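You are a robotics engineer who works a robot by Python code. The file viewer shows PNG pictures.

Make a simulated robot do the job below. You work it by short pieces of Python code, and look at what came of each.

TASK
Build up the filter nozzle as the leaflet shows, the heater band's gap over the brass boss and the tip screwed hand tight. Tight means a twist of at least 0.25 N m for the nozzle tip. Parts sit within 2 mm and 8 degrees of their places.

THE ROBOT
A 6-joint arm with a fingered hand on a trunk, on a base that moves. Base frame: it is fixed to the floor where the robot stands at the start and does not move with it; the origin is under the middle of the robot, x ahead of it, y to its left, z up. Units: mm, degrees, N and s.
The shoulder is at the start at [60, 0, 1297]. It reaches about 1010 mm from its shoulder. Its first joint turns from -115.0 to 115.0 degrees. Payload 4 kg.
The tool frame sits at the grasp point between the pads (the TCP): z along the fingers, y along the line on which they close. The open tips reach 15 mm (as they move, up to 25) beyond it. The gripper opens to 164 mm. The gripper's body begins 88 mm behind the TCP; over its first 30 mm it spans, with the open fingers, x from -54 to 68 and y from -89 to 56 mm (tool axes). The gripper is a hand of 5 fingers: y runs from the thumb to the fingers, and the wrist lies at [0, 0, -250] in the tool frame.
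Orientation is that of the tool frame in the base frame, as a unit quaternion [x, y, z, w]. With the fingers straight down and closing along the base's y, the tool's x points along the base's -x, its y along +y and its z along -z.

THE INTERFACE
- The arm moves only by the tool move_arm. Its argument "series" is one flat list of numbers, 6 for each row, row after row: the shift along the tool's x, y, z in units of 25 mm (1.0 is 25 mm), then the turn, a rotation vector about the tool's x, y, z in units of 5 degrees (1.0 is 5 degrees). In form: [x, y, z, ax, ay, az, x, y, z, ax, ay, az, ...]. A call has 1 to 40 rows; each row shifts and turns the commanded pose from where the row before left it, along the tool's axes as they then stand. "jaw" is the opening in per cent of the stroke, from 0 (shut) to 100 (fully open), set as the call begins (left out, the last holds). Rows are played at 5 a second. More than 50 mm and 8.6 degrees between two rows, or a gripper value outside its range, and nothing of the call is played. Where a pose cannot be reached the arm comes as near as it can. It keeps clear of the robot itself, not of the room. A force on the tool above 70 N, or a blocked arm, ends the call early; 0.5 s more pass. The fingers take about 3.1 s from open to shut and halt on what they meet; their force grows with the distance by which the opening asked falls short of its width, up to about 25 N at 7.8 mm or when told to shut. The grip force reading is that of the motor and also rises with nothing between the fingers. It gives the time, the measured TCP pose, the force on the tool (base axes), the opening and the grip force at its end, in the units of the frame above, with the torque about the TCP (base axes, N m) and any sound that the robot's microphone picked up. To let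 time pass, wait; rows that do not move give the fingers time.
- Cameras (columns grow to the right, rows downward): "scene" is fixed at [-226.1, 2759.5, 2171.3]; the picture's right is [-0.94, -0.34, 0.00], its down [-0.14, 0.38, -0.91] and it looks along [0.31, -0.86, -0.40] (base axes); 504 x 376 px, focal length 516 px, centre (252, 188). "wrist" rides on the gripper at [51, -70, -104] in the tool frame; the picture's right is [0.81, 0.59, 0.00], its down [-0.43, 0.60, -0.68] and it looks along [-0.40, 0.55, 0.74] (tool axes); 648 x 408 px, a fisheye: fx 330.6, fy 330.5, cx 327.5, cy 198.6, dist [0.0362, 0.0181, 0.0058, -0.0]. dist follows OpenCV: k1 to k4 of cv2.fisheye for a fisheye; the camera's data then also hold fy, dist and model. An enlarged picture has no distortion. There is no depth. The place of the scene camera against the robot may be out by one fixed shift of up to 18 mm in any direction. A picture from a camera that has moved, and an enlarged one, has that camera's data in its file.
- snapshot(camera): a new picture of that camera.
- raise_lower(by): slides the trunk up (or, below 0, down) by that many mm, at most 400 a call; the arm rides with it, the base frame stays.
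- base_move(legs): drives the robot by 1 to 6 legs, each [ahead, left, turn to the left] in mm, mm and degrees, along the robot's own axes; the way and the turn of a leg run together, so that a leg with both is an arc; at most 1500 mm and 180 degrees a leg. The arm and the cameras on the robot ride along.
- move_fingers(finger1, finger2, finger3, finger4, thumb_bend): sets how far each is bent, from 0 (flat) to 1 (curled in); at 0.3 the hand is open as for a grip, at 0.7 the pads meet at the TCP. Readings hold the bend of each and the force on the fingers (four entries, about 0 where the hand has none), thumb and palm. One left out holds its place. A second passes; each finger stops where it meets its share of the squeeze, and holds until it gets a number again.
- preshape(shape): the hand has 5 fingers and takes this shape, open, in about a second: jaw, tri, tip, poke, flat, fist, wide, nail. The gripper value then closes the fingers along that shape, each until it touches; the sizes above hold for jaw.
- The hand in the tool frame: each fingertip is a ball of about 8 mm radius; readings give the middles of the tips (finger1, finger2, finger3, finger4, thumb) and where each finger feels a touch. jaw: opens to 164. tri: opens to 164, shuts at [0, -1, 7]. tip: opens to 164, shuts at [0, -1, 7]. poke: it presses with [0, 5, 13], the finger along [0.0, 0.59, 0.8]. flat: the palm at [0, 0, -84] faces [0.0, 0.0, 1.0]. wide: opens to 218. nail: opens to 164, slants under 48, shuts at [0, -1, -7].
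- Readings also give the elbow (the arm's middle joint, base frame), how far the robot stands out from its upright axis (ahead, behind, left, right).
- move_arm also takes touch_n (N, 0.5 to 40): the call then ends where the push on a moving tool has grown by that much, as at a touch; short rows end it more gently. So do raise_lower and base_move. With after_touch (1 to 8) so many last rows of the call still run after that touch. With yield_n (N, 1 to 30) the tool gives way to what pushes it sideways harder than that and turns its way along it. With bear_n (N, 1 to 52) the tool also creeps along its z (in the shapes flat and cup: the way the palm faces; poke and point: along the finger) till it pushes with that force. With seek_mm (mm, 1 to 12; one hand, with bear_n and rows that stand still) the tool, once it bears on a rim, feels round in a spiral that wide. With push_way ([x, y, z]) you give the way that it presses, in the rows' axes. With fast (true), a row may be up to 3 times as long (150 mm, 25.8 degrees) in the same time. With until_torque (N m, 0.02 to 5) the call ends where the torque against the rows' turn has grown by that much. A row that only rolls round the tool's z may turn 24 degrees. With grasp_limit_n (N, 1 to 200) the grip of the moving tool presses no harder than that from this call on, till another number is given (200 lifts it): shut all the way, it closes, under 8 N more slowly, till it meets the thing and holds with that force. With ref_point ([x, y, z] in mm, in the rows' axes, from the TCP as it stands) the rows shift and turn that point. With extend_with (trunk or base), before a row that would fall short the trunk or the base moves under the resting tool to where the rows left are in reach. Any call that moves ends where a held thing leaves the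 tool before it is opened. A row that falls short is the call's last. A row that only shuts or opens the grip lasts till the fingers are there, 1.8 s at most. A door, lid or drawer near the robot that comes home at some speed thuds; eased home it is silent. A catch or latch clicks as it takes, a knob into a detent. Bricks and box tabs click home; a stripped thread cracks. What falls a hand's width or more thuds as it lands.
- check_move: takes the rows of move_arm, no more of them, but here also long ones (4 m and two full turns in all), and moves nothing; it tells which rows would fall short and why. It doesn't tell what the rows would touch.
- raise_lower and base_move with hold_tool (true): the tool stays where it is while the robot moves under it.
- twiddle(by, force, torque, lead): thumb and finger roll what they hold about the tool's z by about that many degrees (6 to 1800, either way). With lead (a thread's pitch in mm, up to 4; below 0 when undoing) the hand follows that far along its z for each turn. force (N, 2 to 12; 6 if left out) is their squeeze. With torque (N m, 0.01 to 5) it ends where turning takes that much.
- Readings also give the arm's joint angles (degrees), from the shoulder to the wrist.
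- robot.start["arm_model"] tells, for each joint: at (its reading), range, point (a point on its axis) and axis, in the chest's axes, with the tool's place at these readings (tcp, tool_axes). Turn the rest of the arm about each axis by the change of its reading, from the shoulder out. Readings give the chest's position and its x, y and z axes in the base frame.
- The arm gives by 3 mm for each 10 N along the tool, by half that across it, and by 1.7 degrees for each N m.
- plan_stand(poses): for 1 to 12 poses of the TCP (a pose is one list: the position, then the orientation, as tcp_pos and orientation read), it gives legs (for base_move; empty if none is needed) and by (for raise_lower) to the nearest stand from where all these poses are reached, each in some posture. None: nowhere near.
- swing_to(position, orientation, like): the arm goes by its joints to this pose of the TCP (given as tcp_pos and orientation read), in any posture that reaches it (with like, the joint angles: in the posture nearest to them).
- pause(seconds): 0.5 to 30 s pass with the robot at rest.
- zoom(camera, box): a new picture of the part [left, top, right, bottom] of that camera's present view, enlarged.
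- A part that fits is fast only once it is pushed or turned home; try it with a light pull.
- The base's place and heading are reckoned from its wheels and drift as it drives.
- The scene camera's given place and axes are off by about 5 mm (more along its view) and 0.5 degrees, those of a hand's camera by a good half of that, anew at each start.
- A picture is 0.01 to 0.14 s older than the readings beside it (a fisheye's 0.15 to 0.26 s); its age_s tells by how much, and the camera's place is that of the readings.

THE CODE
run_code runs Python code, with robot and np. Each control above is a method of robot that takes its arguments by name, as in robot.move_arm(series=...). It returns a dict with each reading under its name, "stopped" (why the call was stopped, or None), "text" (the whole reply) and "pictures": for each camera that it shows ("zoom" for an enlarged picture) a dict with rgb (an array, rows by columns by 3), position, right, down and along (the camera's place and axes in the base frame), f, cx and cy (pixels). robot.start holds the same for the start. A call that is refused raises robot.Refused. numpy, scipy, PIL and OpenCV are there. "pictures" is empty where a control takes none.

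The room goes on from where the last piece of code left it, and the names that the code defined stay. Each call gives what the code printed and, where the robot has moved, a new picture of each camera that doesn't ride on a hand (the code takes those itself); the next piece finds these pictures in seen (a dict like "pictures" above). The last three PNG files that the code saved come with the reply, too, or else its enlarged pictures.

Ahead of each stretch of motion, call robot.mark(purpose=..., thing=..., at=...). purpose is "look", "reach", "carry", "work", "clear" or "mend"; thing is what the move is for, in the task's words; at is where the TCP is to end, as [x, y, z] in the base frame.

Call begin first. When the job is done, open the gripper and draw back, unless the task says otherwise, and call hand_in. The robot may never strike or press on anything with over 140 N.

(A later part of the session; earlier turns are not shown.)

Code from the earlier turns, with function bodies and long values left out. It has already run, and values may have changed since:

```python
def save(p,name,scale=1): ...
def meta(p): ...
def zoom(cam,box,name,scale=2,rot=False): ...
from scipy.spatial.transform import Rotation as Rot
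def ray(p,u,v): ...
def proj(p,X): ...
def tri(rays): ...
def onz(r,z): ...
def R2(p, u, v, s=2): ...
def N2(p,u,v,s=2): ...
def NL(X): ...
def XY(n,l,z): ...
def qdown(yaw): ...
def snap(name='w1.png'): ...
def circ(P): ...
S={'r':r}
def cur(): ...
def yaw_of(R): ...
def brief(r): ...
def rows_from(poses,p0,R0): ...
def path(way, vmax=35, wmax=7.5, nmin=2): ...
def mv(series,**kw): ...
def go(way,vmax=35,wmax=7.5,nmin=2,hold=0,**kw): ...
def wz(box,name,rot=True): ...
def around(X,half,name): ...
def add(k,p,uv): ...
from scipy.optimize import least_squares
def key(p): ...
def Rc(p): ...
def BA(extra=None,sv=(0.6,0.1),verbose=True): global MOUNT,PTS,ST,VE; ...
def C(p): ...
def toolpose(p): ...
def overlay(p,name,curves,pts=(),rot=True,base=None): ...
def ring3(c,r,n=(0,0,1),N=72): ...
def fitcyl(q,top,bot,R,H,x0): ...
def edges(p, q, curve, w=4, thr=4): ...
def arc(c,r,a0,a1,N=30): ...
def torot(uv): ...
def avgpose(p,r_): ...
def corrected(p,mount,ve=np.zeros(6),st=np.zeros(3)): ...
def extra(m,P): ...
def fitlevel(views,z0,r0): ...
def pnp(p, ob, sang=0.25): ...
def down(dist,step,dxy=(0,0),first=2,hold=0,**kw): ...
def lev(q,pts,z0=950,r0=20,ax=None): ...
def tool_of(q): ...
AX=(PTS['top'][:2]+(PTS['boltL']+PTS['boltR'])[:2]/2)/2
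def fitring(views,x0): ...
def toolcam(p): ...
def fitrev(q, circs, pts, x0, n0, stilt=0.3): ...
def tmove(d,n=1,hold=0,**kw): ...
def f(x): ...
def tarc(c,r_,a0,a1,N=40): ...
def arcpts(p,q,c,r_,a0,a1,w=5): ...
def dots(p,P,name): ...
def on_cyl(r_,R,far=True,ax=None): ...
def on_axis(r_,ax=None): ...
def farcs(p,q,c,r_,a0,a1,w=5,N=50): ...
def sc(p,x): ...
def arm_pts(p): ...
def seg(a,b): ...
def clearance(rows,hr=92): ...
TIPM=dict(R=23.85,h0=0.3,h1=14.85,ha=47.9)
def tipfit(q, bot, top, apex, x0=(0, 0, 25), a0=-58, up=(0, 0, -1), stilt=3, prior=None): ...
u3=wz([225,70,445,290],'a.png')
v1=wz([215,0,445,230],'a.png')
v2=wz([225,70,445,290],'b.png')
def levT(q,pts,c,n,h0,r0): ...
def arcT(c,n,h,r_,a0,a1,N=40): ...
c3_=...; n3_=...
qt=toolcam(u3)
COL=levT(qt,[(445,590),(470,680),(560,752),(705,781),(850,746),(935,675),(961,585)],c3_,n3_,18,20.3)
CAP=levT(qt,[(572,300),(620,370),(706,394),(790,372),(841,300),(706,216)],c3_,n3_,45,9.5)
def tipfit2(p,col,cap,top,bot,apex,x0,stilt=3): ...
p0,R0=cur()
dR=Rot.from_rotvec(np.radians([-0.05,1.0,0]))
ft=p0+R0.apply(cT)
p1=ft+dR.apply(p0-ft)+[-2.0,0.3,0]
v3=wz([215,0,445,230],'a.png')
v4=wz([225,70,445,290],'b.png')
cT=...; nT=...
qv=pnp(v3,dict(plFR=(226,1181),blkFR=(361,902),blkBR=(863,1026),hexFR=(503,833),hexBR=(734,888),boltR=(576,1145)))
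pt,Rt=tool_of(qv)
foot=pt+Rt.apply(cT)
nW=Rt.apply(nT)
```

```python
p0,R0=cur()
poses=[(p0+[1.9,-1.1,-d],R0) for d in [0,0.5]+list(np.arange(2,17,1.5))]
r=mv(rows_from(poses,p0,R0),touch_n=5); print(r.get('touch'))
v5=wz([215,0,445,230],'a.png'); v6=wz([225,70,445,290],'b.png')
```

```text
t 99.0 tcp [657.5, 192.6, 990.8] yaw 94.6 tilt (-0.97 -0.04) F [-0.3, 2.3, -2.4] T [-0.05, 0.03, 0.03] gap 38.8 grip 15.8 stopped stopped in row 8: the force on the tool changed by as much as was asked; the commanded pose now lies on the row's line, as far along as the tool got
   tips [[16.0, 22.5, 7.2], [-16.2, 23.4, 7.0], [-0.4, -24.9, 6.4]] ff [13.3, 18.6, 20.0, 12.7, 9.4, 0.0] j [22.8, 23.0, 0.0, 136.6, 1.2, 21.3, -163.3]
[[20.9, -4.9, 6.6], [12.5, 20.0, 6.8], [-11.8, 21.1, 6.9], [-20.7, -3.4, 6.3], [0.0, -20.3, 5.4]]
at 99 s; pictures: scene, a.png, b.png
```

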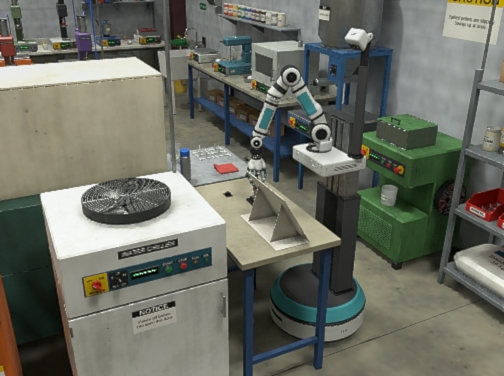

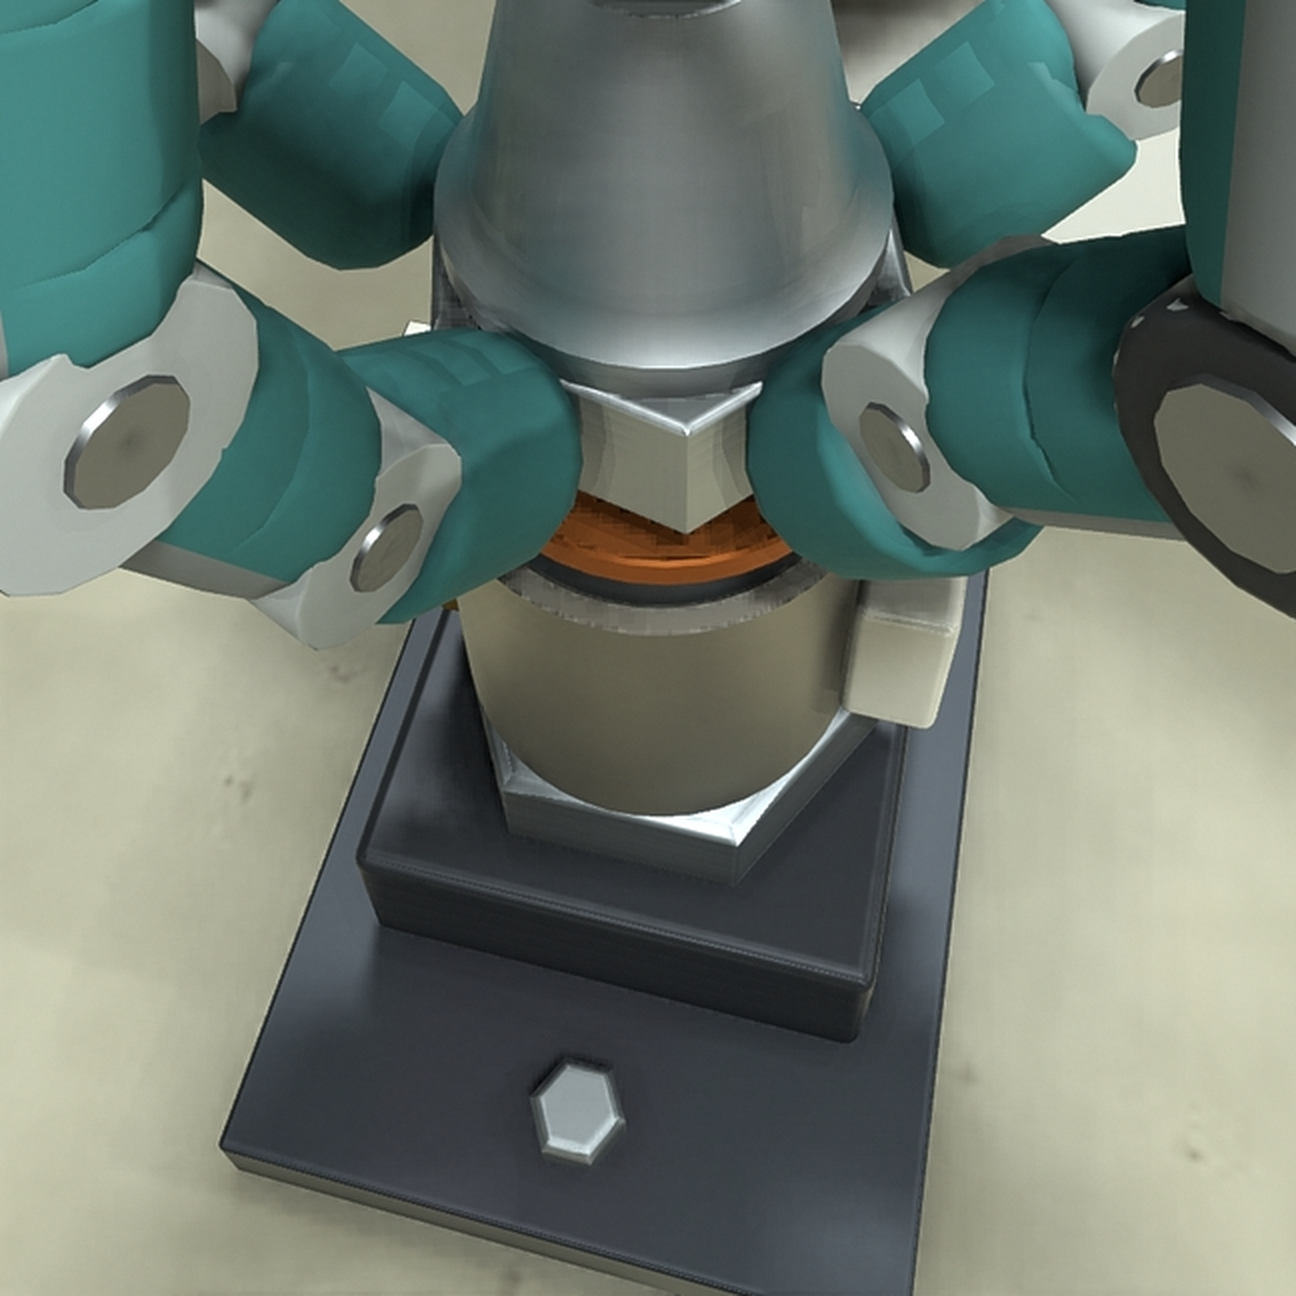

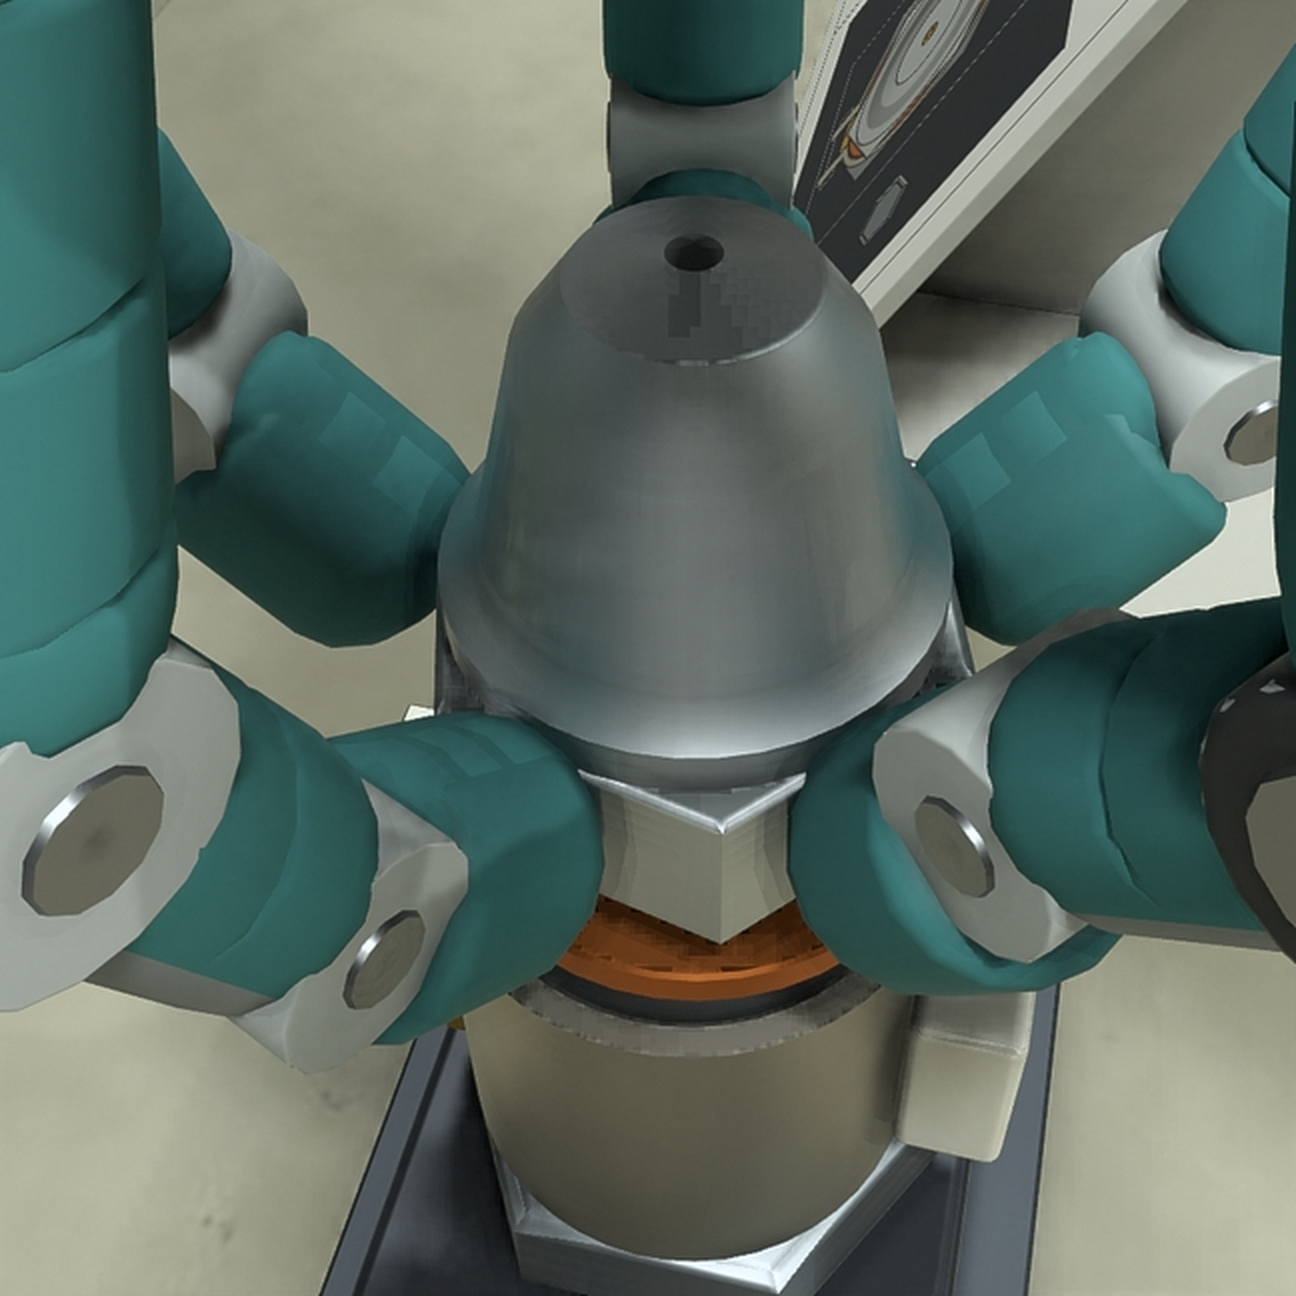

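```python
cT,nT=tipfit2(v6,[(437,570),(462,657),(550,730),(697,759),(840,724),(927,650),(953,562)],[(560,278),(609,343),(694,365),(779,343),(827,278),(694,195)],{0:(721,833)},{0:(722,943)},(694,253),[0,1,21.3,-58])
avgpose(v5,v5['state'])
qv=pnp(v5,dict(plFR=(220,1146),blkFR=(357,860),blkBR=(871,987),hexFR=(504,789),hexBR=(738,845),boltR=(577,1110)))
pt,Rt=tool_of(qv); foot=pt+Rt.apply(cT); nW=Rt.apply(nT); print('tool',pt,'foot',foot,'off',foot[:2]-AX,'lean',np.degrees(nW[:2]))
robot.mark(purpose='work',thing='nozzle tip',at=[657,193,988])
p0,R0=cur(); c=p0+R0.apply([-0.2,1.1,15]); poses=[]
ang=np.r_[0,0,np.cumsum([3,6]+[8.4]*36)]
for a in ang:
    dR=Rot.from_euler('z',-a,degrees=True); poses.append((c+dR.apply(p0-c)+[0,0.4,0],dR*R0))
r=mv(rows_from(poses,p0,R0),bear_n=4,until_torque=0.3); print(r['text'][-600:])
w1=wz([215,0,445,230],'a.png'); w2=wz([225,70,445,290],'b.png')
```

```text
foot [-0.4   1.21 21.5 ] corner az -58.7 lean [-0.42  1.18] rms 0.89
pnp [ 0.85  0.68 -1.04 -0.05 -0.31  0.31] rms 0.8107486229781076
tool [658.8  192.64 989.41] foot [657.26 192.94 967.93] off [-0.76 -0.11] lean [-0.4   0.33]
t 107.8 tcp [656.2, 193.4, 988.1] yaw 143.3 tilt (-0.76 -0.83) F [2.3, 3.3, 3.0] T [0.01, -0.12, 0.03] gap 38.6 grip 16.0 stopped None
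   tips [[16.0, 22.5, 7.2], [-16.0, 22.9, 7.8], [-0.4, -24.9, 6.4]] ff [13.8, 19.6, 19.4, 13.5, 8.1, 0.1] j [22.0, 23.3, 0.0, 136.6, -1.4, 20.9, 151.3]
 -7.0, 5.5], [16.0, 22.5, 7.2], [-16.0, 22.9, 7.8], [-24.9, -7.0, 5.2], [-0.4, -24.9, 6.4]]
touch: [[20.8, -4.6, 5.4], [11.3, 21.1, 7.4], [-11.8, 20.6, 6.9], [-20.7, -4.8, 5.3], [-0.6, -20.2, 5.3]]
joint angles: [22.0, 23.3, 0.0, 136.6, -1.4, 20.9, 151.3]
elbow: [495.9, 126.0, 1607.3]
joints allow a turn about the tool's z of: [20.0, -320.0]
trunk travel left (down, up): [-825.0, 165.0]
robot x, y, heading: [294.2, 13.8, 45.1]
stands out: [487.0, 327.0, 308.0, 316.0]
chest position: [295.4, 15.4, 1297.0]
chest axes: [[0.7045, 0.7097, -0.0014], [-0.7097, 0.7045, -0.0003], [0.0008, 0.0013, 1.0]]
at 108 s; pictures: scene, a.png, b.png
```

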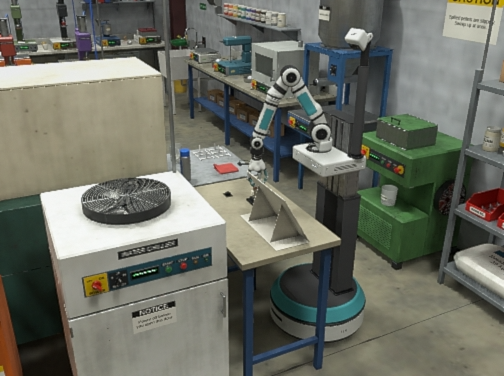

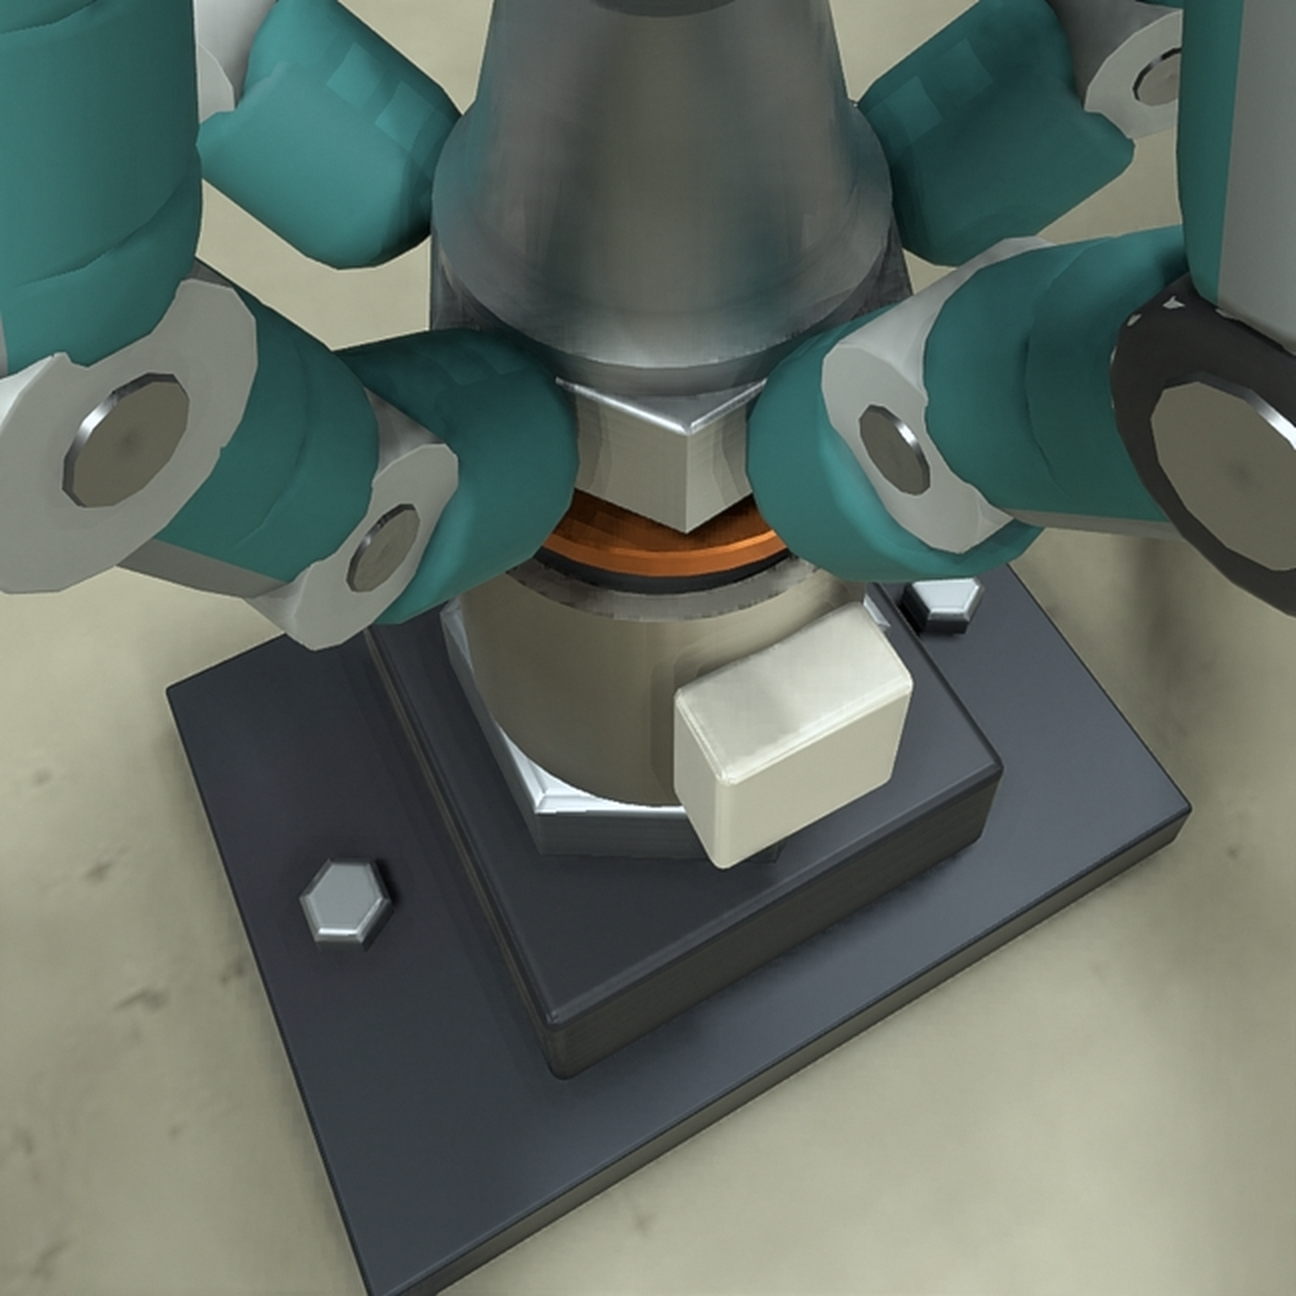

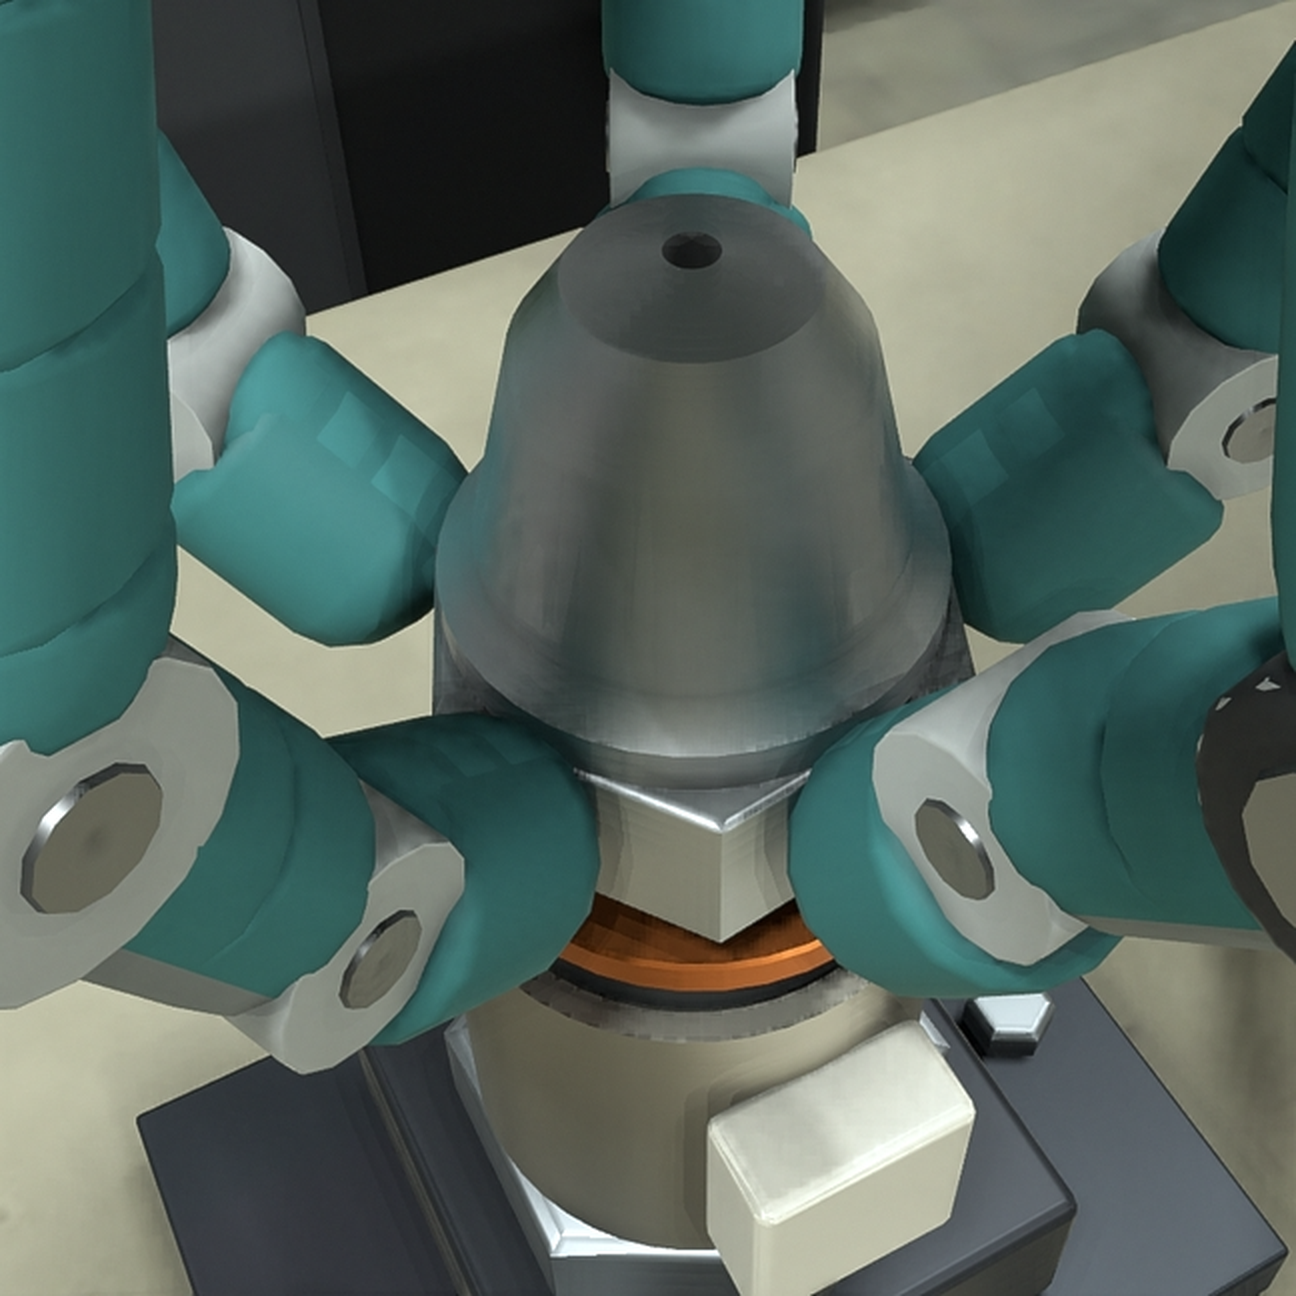

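```python
cT,nT=tipfit2(w2,[(435,568),(460,655),(548,728),(695,757),(838,722),(925,648),(951,560)],[(558,276),(607,341),(692,363),(777,341),(825,276),(692,193)],{0:(721,831)},{0:(721,942)},(692,250),[0,1,21.3,-58])
avgpose(w1,w1['state'])
qv=pnp(w1,dict(plFR=(166,690),plBL=(1192,809),blkBR=(555,1026),hexBR=(536,811),boltR=(345,897),boltL=(944,593)))
pt,Rt=tool_of(qv); foot=pt+Rt.apply(cT); nW=Rt.apply(nT); print('tool',pt,'tilt',np.degrees(Rt.apply([0,0,1])[:2]),'foot',foot,'off',foot[:2]-AX,'lean',np.degrees(nW[:2]))
def gap_to_ring(p,corner,ringlow):
    # heights in the tool frame, on the axis of the tip
    q=toolcam(p); ax=cT[:2]
    a=on_cyl(R2(q,*corner),TIPM['R'],False,ax)[2]; b=on_cyl(R2(q,*ringlow),22.3,False,ax)[2]; return b-a-3.5
print('gap before',gap_to_ring(v6,(722,943),(695,1000)),'after',gap_to_ring(w2,(721,942),(695,992)))
```

```text
foot [-0.27  1.34 21.38] corner az -59.1 lean [-0.51  1.2 ] rms 0.83
pnp [ 1.59 -0.05  0.67  0.42 -0.06  0.17] rms 1.3881561255202437
tool [659.25 193.68 988.61] tilt [-0.65 -0.54] foot [657.99 192.57 967.26] off [-0.03 -0.48] lean [-0.48 -0.12]
gap before 8.330463729169026 after 7.1401776015718355
at 108 s; pictures: none, as the robot has not moved
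```

```python
def rolls(total,step=23):
    n=int(np.ceil(abs(total)/step))+1; w=np.ones(n); w[0]=w[-1]=0.5; a=w/w.sum()*total
    return [float(x) for v in a for x in (0,0,0,0,0,v/5)]
p0,R0=cur(); dR=Rot.from_rotvec(np.radians([0.7,-0.7,0]))   # levels the tool
zt_=(dR*R0).as_matrix()[:,2]; print('tilt after',np.degrees(zt_[:2]))
first=rows_from([(p0+[-0.85,-0.5,-0.6],dR*R0)],p0,R0)
r=mv([0.]*12+first+rolls(-(r['joint angles'][-1]+165)),jaw=36)
x1=wz([215,0,445,230],'a.png'); x2=wz([225,70,445,290],'b.png')
```

```text
tilt after [-0.06 -0.13]
t 113.7 tcp [655.6, 192.4, 987.4] yaw 99.8 tilt (-0.05 -0.41) F [0.1, 0.1, 0.1] T [0.02, 0.01, -0.05] gap 59.6 grip 0.1 stopped None
   tips [[21.8, 31.6, 5.5], [-21.8, 30.9, 6.7], [0.4, -37.1, 5.5]] ff [0.1, 0.0, 0.0, 0.0, 0.1, 0.0] j [22.1, 23.2, 0.0, 137.4, -0.9, 19.6, -166.0]
at 114 s; pictures: scene, a.png, b.png
```

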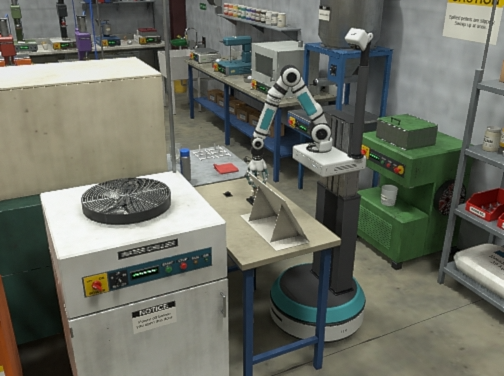

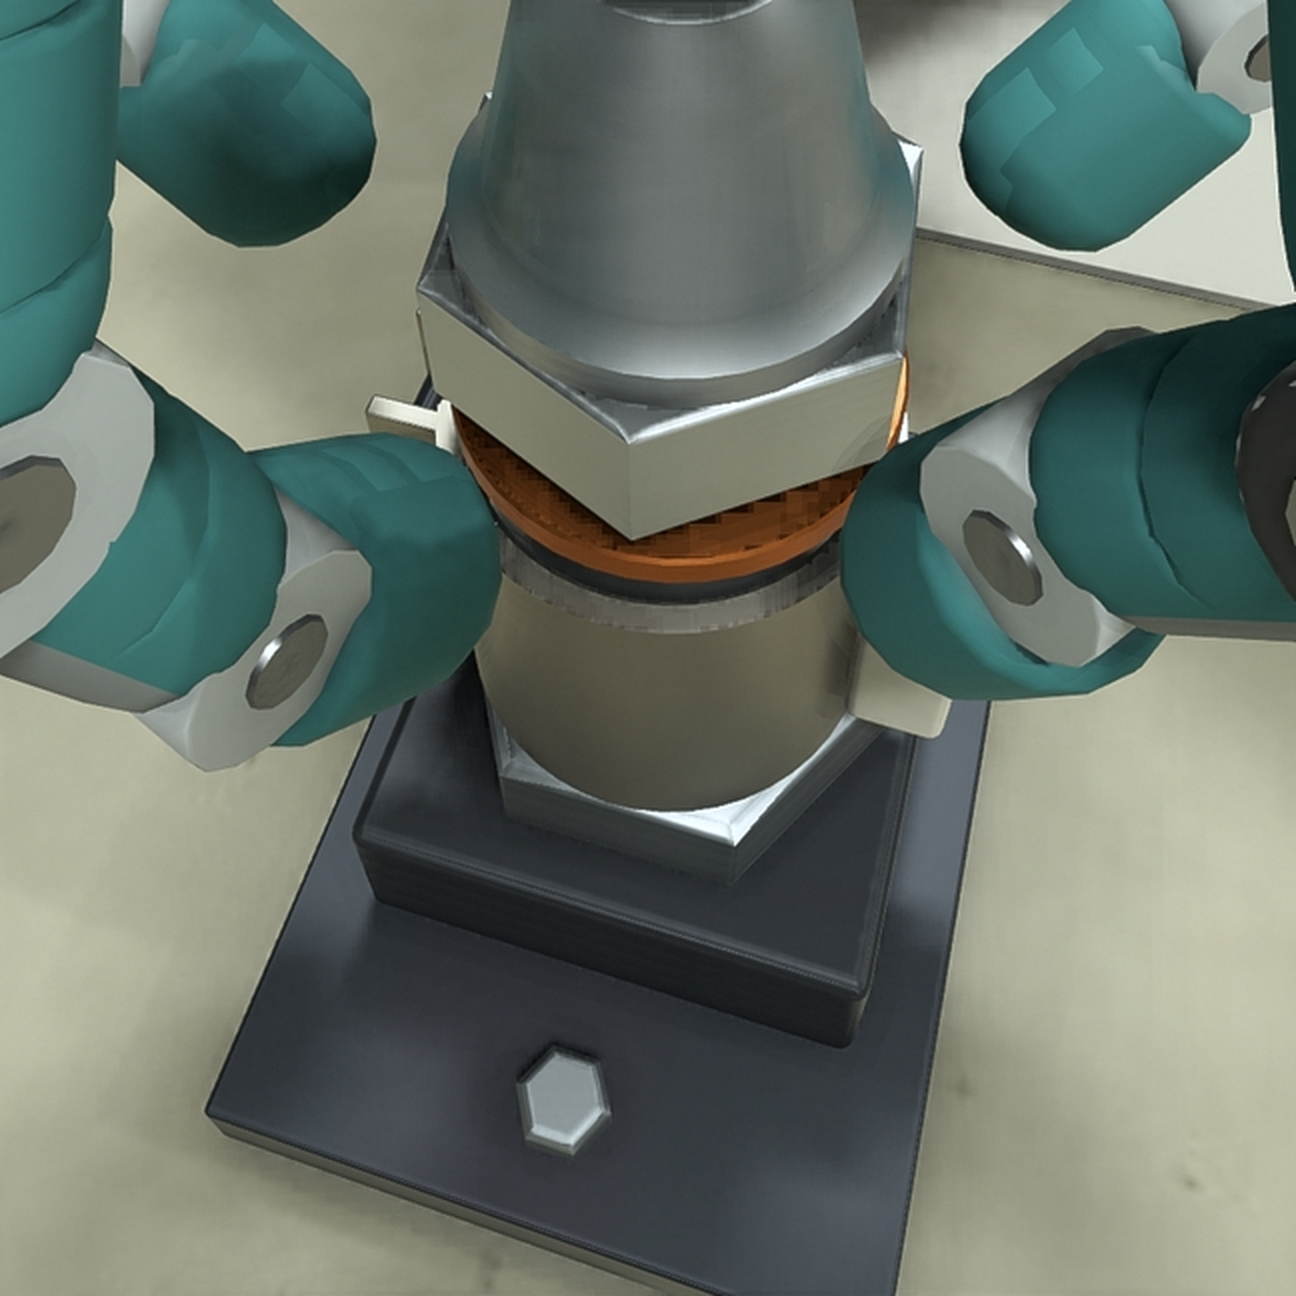

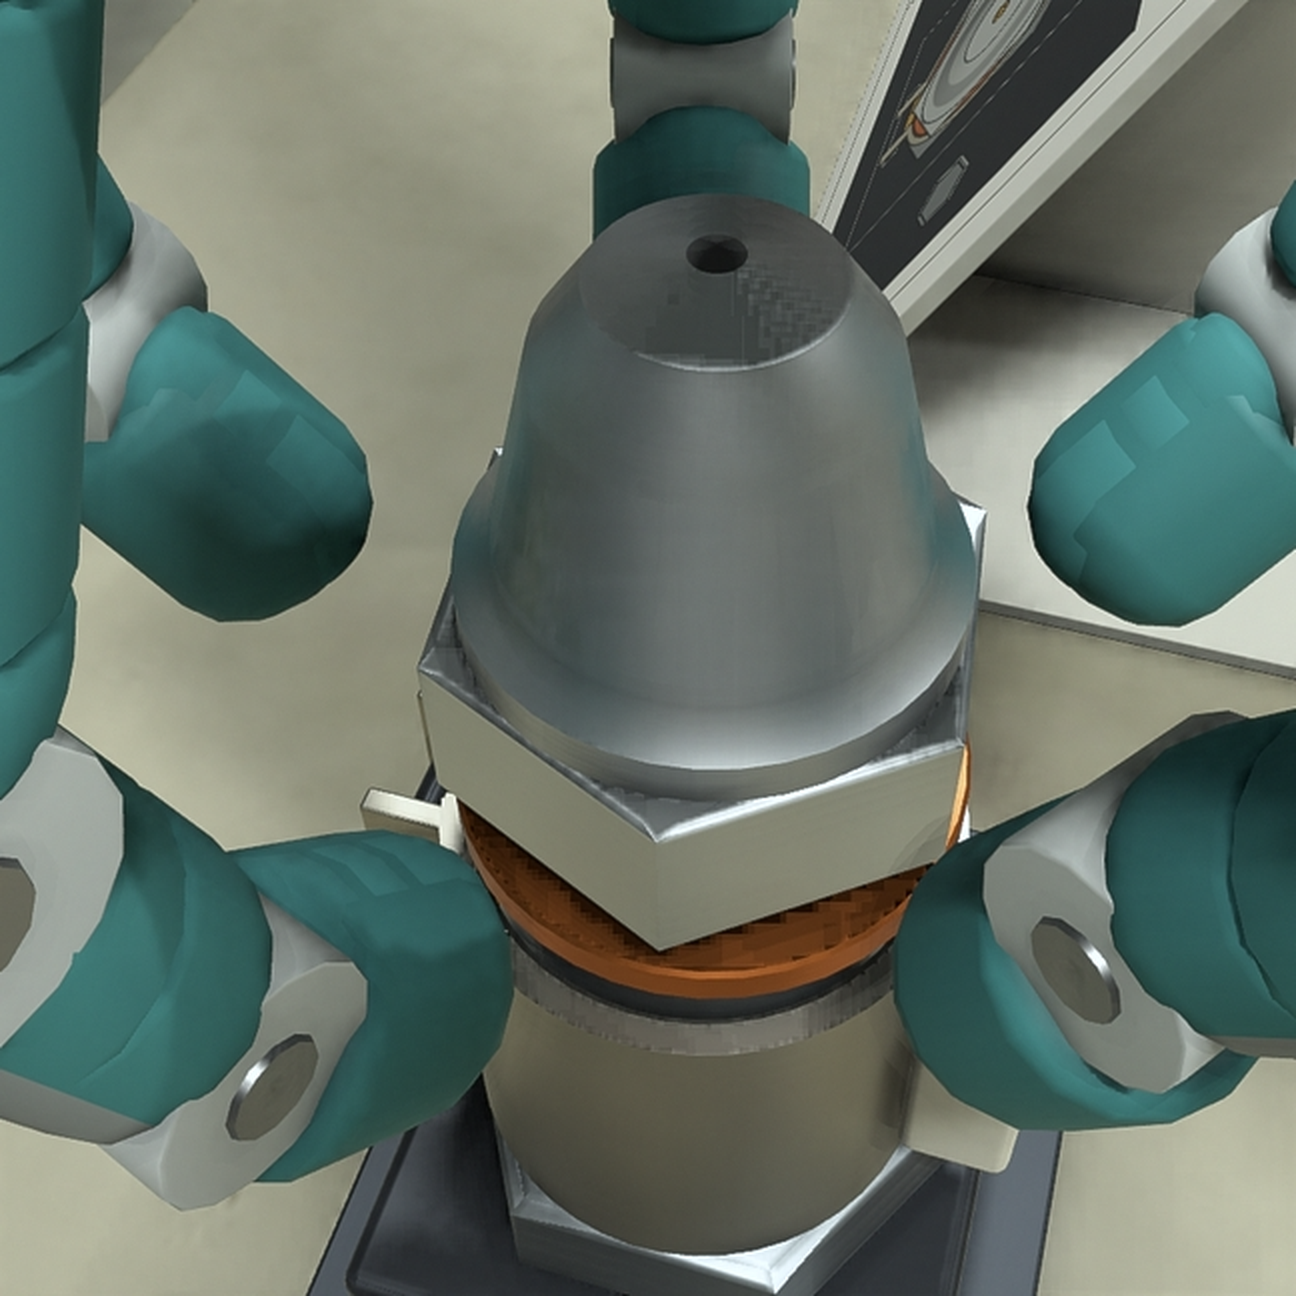

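```python
cT,nT,aT=tipfit(toolcam(x2),{1:(436,784),0:(661,951),-1:(948,857)},{1:(417,668),0:(659,842),-1:(965,745),-2:(986,511),2:(497,449)},(717,254),x0=(0,0,20),a0=-43)
print('gap',gap_to_ring(x2,(661,951),(712,999)))
pt,Rt=tool_of(pnp(x1,dict(plFR=(206,1110),blkFR=(353,834),blkBR=(867,996),hexFR=(502,777),hexBR=(736,843),boltR=(563,1096)))); print(pt,pt+Rt.apply(cT),np.degrees(Rt.apply(nT)[:2]))
```

```text
foot [-0.68 -0.92 19.96] corner az -44.2 lean [-0.08  0.58] rms 0.88
gap 6.315695403449425
pnp [-2.2  -1.02 -1.92 -0.25  0.01 -1.2 ] rms 1.7642635952958086
[656.58 192.68 985.2 ] [657.32 193.28 965.23] [-0.4   0.59]
at 114 s; pictures: none, as the robot has not moved
```

```python
r=mv([-0.5/25,-0.6/25,0,0,0,0]+[0.]*12,jaw=0,grasp_limit_n=12); print(r['touch'])
r=mv(rolls(165-r['joint angles'][-1],21),bear_n=3,until_torque=0.2); print(r['touch'])
y2=wz([225,70,445,290],'b.png')
```

```text
t 115.4 tcp [654.9, 192.9, 986.9] yaw 99.7 tilt (0.03 -0.32) F [0.7, -0.5, -0.8] T [0.03, -0.08, -0.01] gap 40.5 grip 12.2 stopped None
   tips [[15.1, 21.1, 6.3], [-15.4, 21.0, 5.9], [0.1, -27.4, 6.3]] ff [11.2, 9.6, 9.9, 11.5, 11.0, 0.1] j [22.1, 23.3, 0.0, 137.3, -0.8, 19.4, -165.8]
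[[19.9, -7.1, 5.6], [10.2, 16.7, 5.8], [-13.9, 16.3, 6.4], [-21.9, -7.5, 6.7], [-2.4, -23.7, 6.3]]
t 120.3 tcp [654.6, 190.4, 984.4] yaw 128.7 tilt (-0.15 -0.05) F [1.2, -1.1, 4.2] T [0.01, -0.02, 0.01] gap 40.5 grip 12.1 stopped None
   tips [[15.1, 21.1, 6.3], [-14.2, 21.6, 5.4], [0.1, -27.4, 6.3]] ff [12.8, 9.6, 10.1, 13.4, 12.3, 0.1] j [22.4, 23.8, 0.0, 137.1, 0.1, 19.3, 164.0]
[[20.2, -6.7, 5.9], [11.0, 16.8, 6.3], [-12.8, 17.3, 6.0], [-22.2, -7.5, 5.7], [-1.4, -23.1, 6.1]]
at 120 s; pictures: scene, b.png
```

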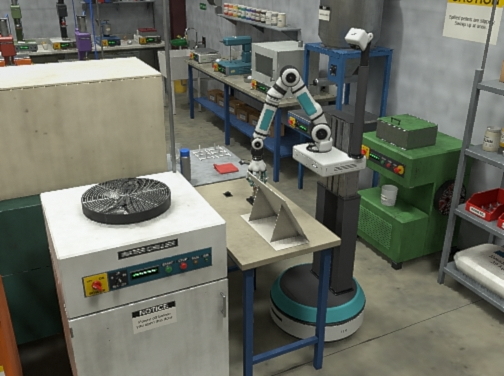

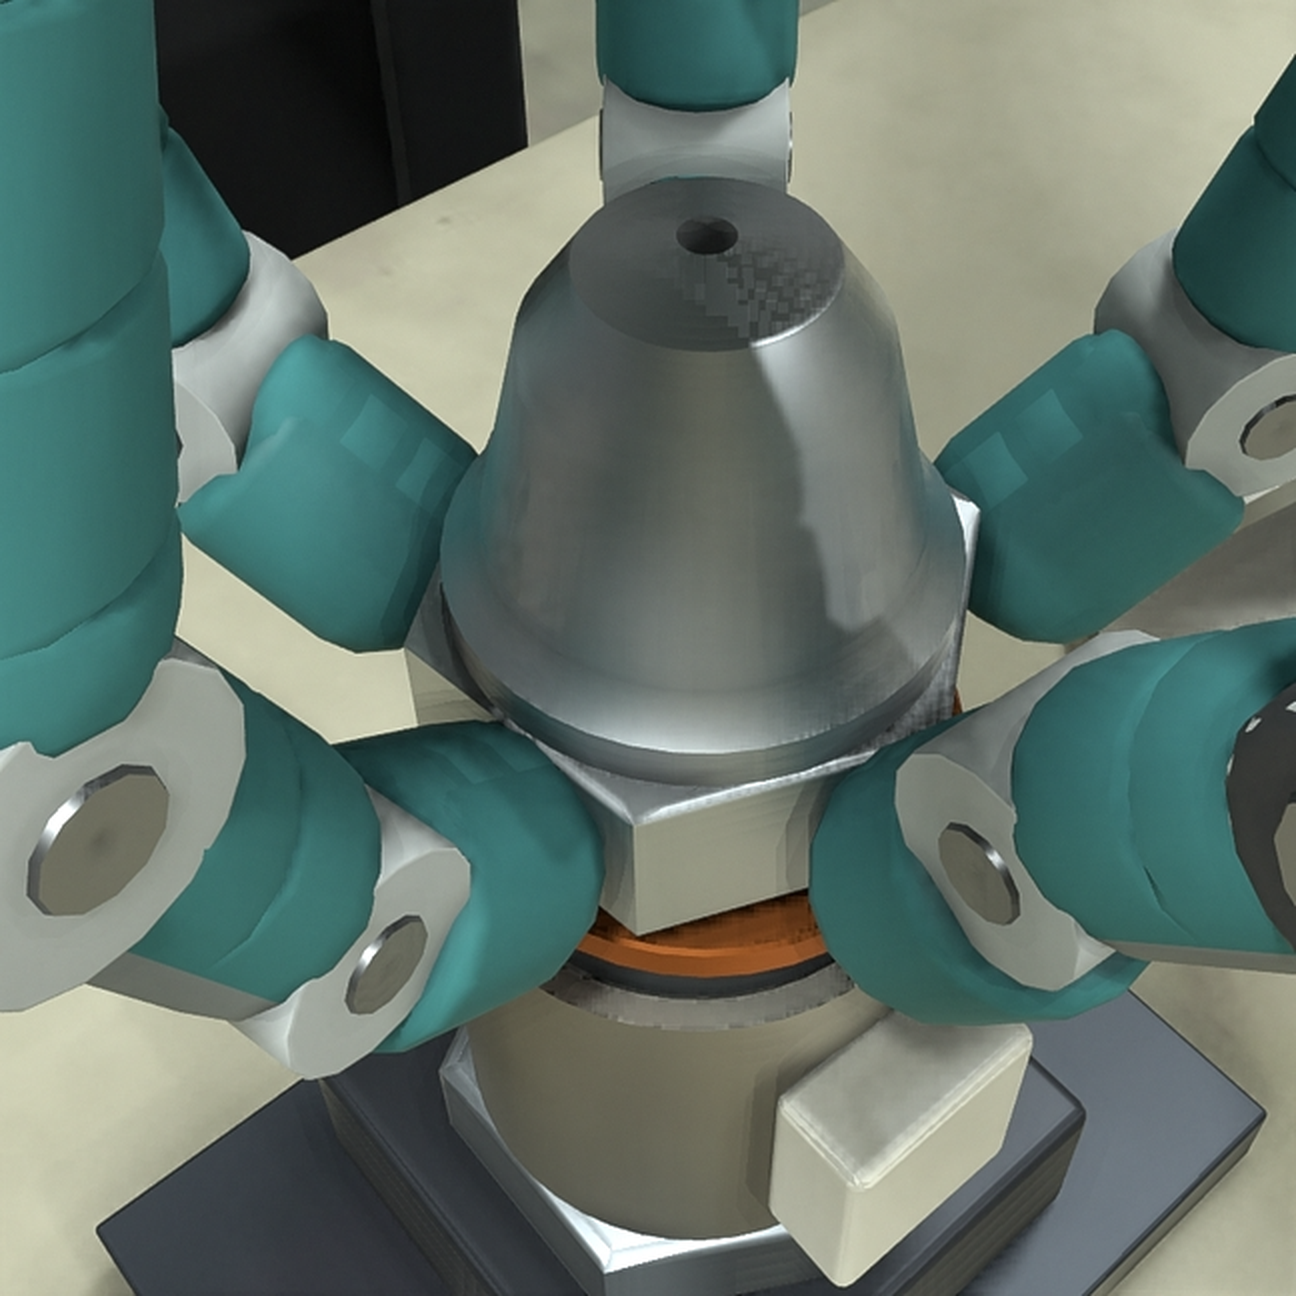

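```python
def back(rise=1.0,dxy=(0,0),to=-165):
    return mv([0.]*6+[dxy[0]/25,dxy[1]/25,-rise/25,0,0,0]+rolls(to-S['r']['joint angles'][-1]),jaw=36)
r=back()
x3=wz([225,70,445,290],'b.png')
```

```text
t 125.3 tcp [656.7, 193.0, 984.2] yaw 98.2 tilt (0.02 -0.32) F [0.6, -0.2, -0.6] T [0.0, -0.02, -0.03] gap 60.5 grip 0.1 stopped None
   tips [[21.6, 29.5, 6.3], [-21.8, 30.7, 6.5], [-0.3, -36.5, 5.2]] ff [0.1, 0.0, 0.1, 0.0, 0.0, 0.0] j [22.1, 23.8, 0.0, 137.1, -0.8, 19.2, -164.3]
at 125 s; pictures: scene, b.png
```

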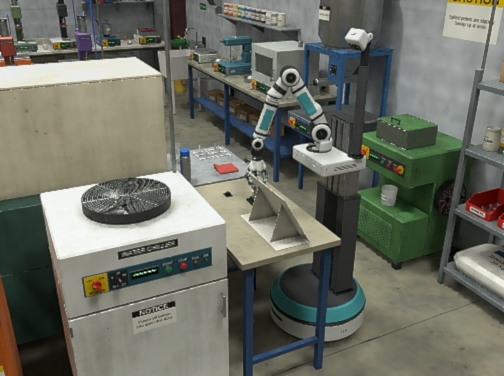

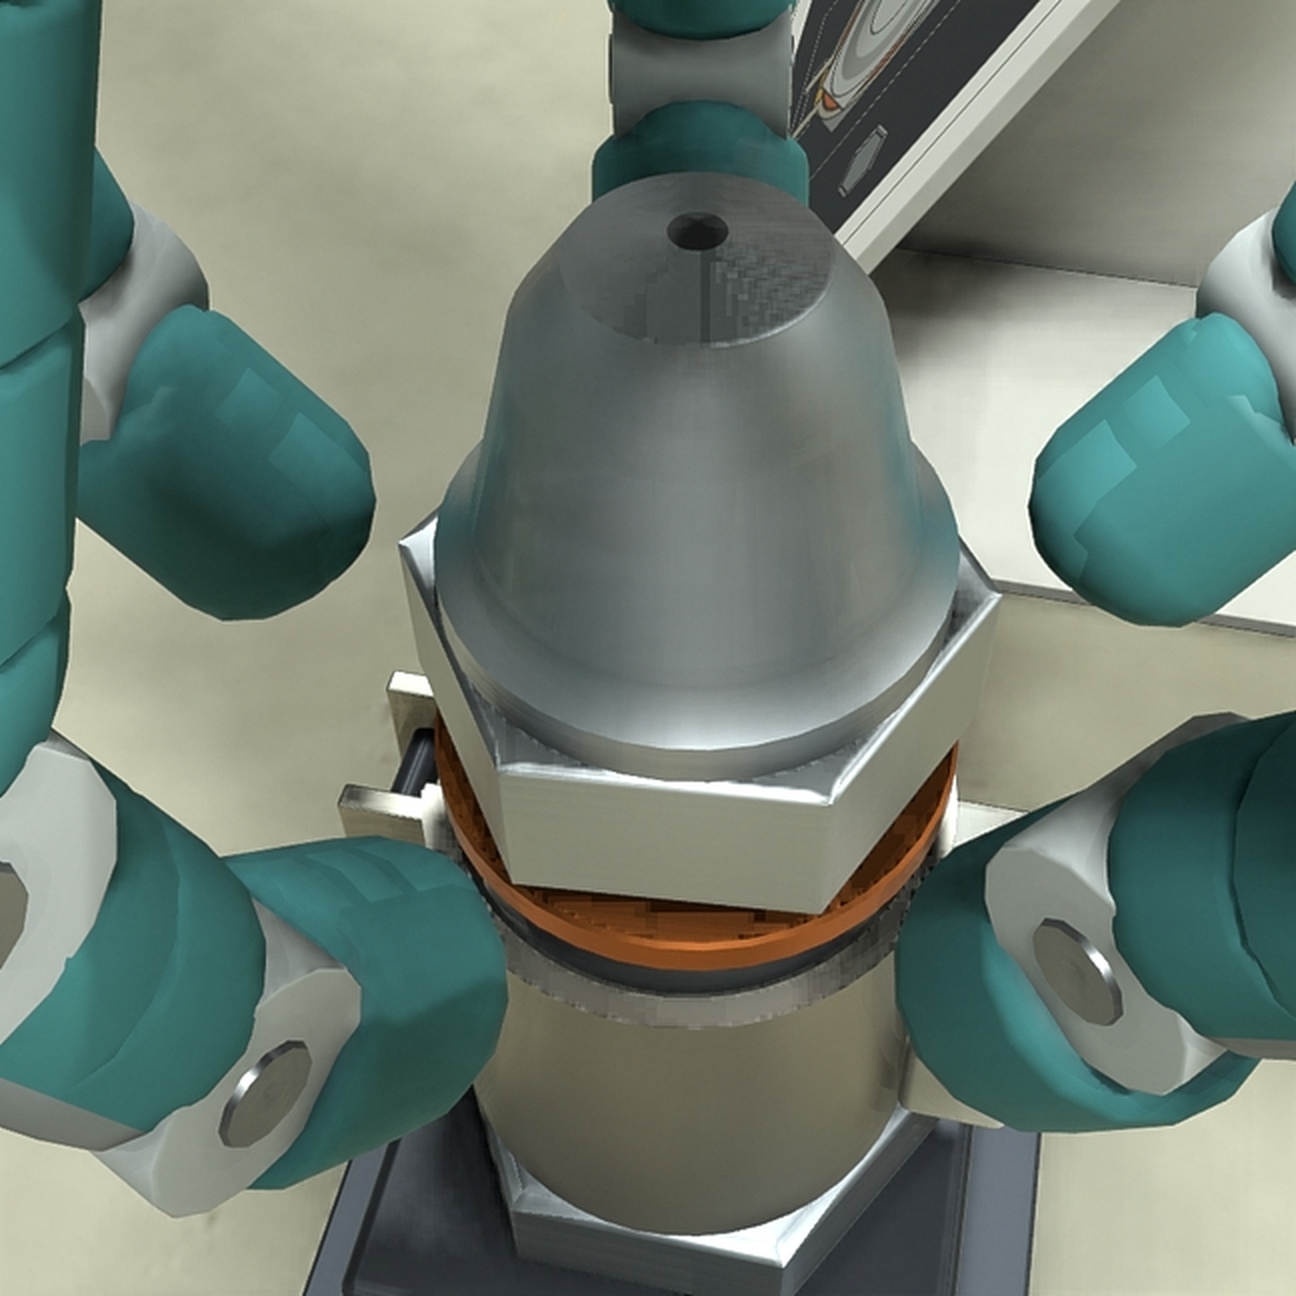

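```python
cT,nT,aT=tipfit(toolcam(x3),{1:(513,882),0:(821,914)},{1:(500,770),0:(832,805),-1:(1001,595),2:(399,543)},(697,231),x0=(0,0,19),a0=-77)
print('gap',gap_to_ring(x3,(821,914),(695,969)),gap_to_ring(x3,(513,882),(695,969)))
```

```text
foot [-0.17  0.61 18.93] corner az -77.4 lean [-0.14  0.65] rms 0.78
gap 4.291170027218541 4.310899078350161
at 125 s; pictures: none, as the robot has not moved
```

```python
r=mv([0.]*6,jaw=0)
r=mv(rolls(165-r['joint angles'][-1],21),bear_n=3,until_torque=0.2)
if r['stopped'] is None: r=back(rise=1.8)
x4=wz([225,70,445,290],'b.png')
```

```text
t 126.8 tcp [656.6, 193.2, 984.5] yaw 97.9 tilt (0.02 -0.32) F [0.6, 0.4, 0.1] T [-0.02, -0.01, 0.0] gap 40.7 grip 11.3 stopped None
   tips [[17.5, 23.9, 7.5], [-16.1, 21.4, 7.4], [0.4, -29.2, 7.4]] ff [1.1, 0.9, 1.4, 0.8, 0.9, 0.0] j [22.1, 23.8, 0.0, 137.1, -0.7, 19.2, -164.1]
t 131.7 tcp [656.2, 192.8, 981.8] yaw 128.5 tilt (-0.15 -0.05) F [-0.4, 3.3, 2.6] T [-0.01, -0.01, 0.05] gap 38.2 grip 12.1 stopped None
   tips [[16.6, 22.8, 6.9], [-15.1, 20.5, 5.6], [0.3, -25.4, 6.3]] ff [11.8, 13.1, 9.4, 12.0, 10.6, 0.1] j [22.3, 24.3, 0.0, 136.8, 0.2, 19.0, 164.2]
t 136.8 tcp [655.6, 192.1, 982.5] yaw 98.0 tilt (0.11 -0.40) F [0.1, -0.5, -0.4] T [0.02, 0.0, 0.02] gap 59.9 grip 0.0 stopped None
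   tips [[21.6, 30.9, 5.8], [-22.1, 29.7, 6.4], [0.6, -37.1, 6.3]] ff [0.0, 0.1, 0.0, 0.1, 0.1, 0.0] j [22.1, 24.1, 0.0, 137.0, -0.8, 19.0, -164.3]
at 137 s; pictures: scene, b.png
```

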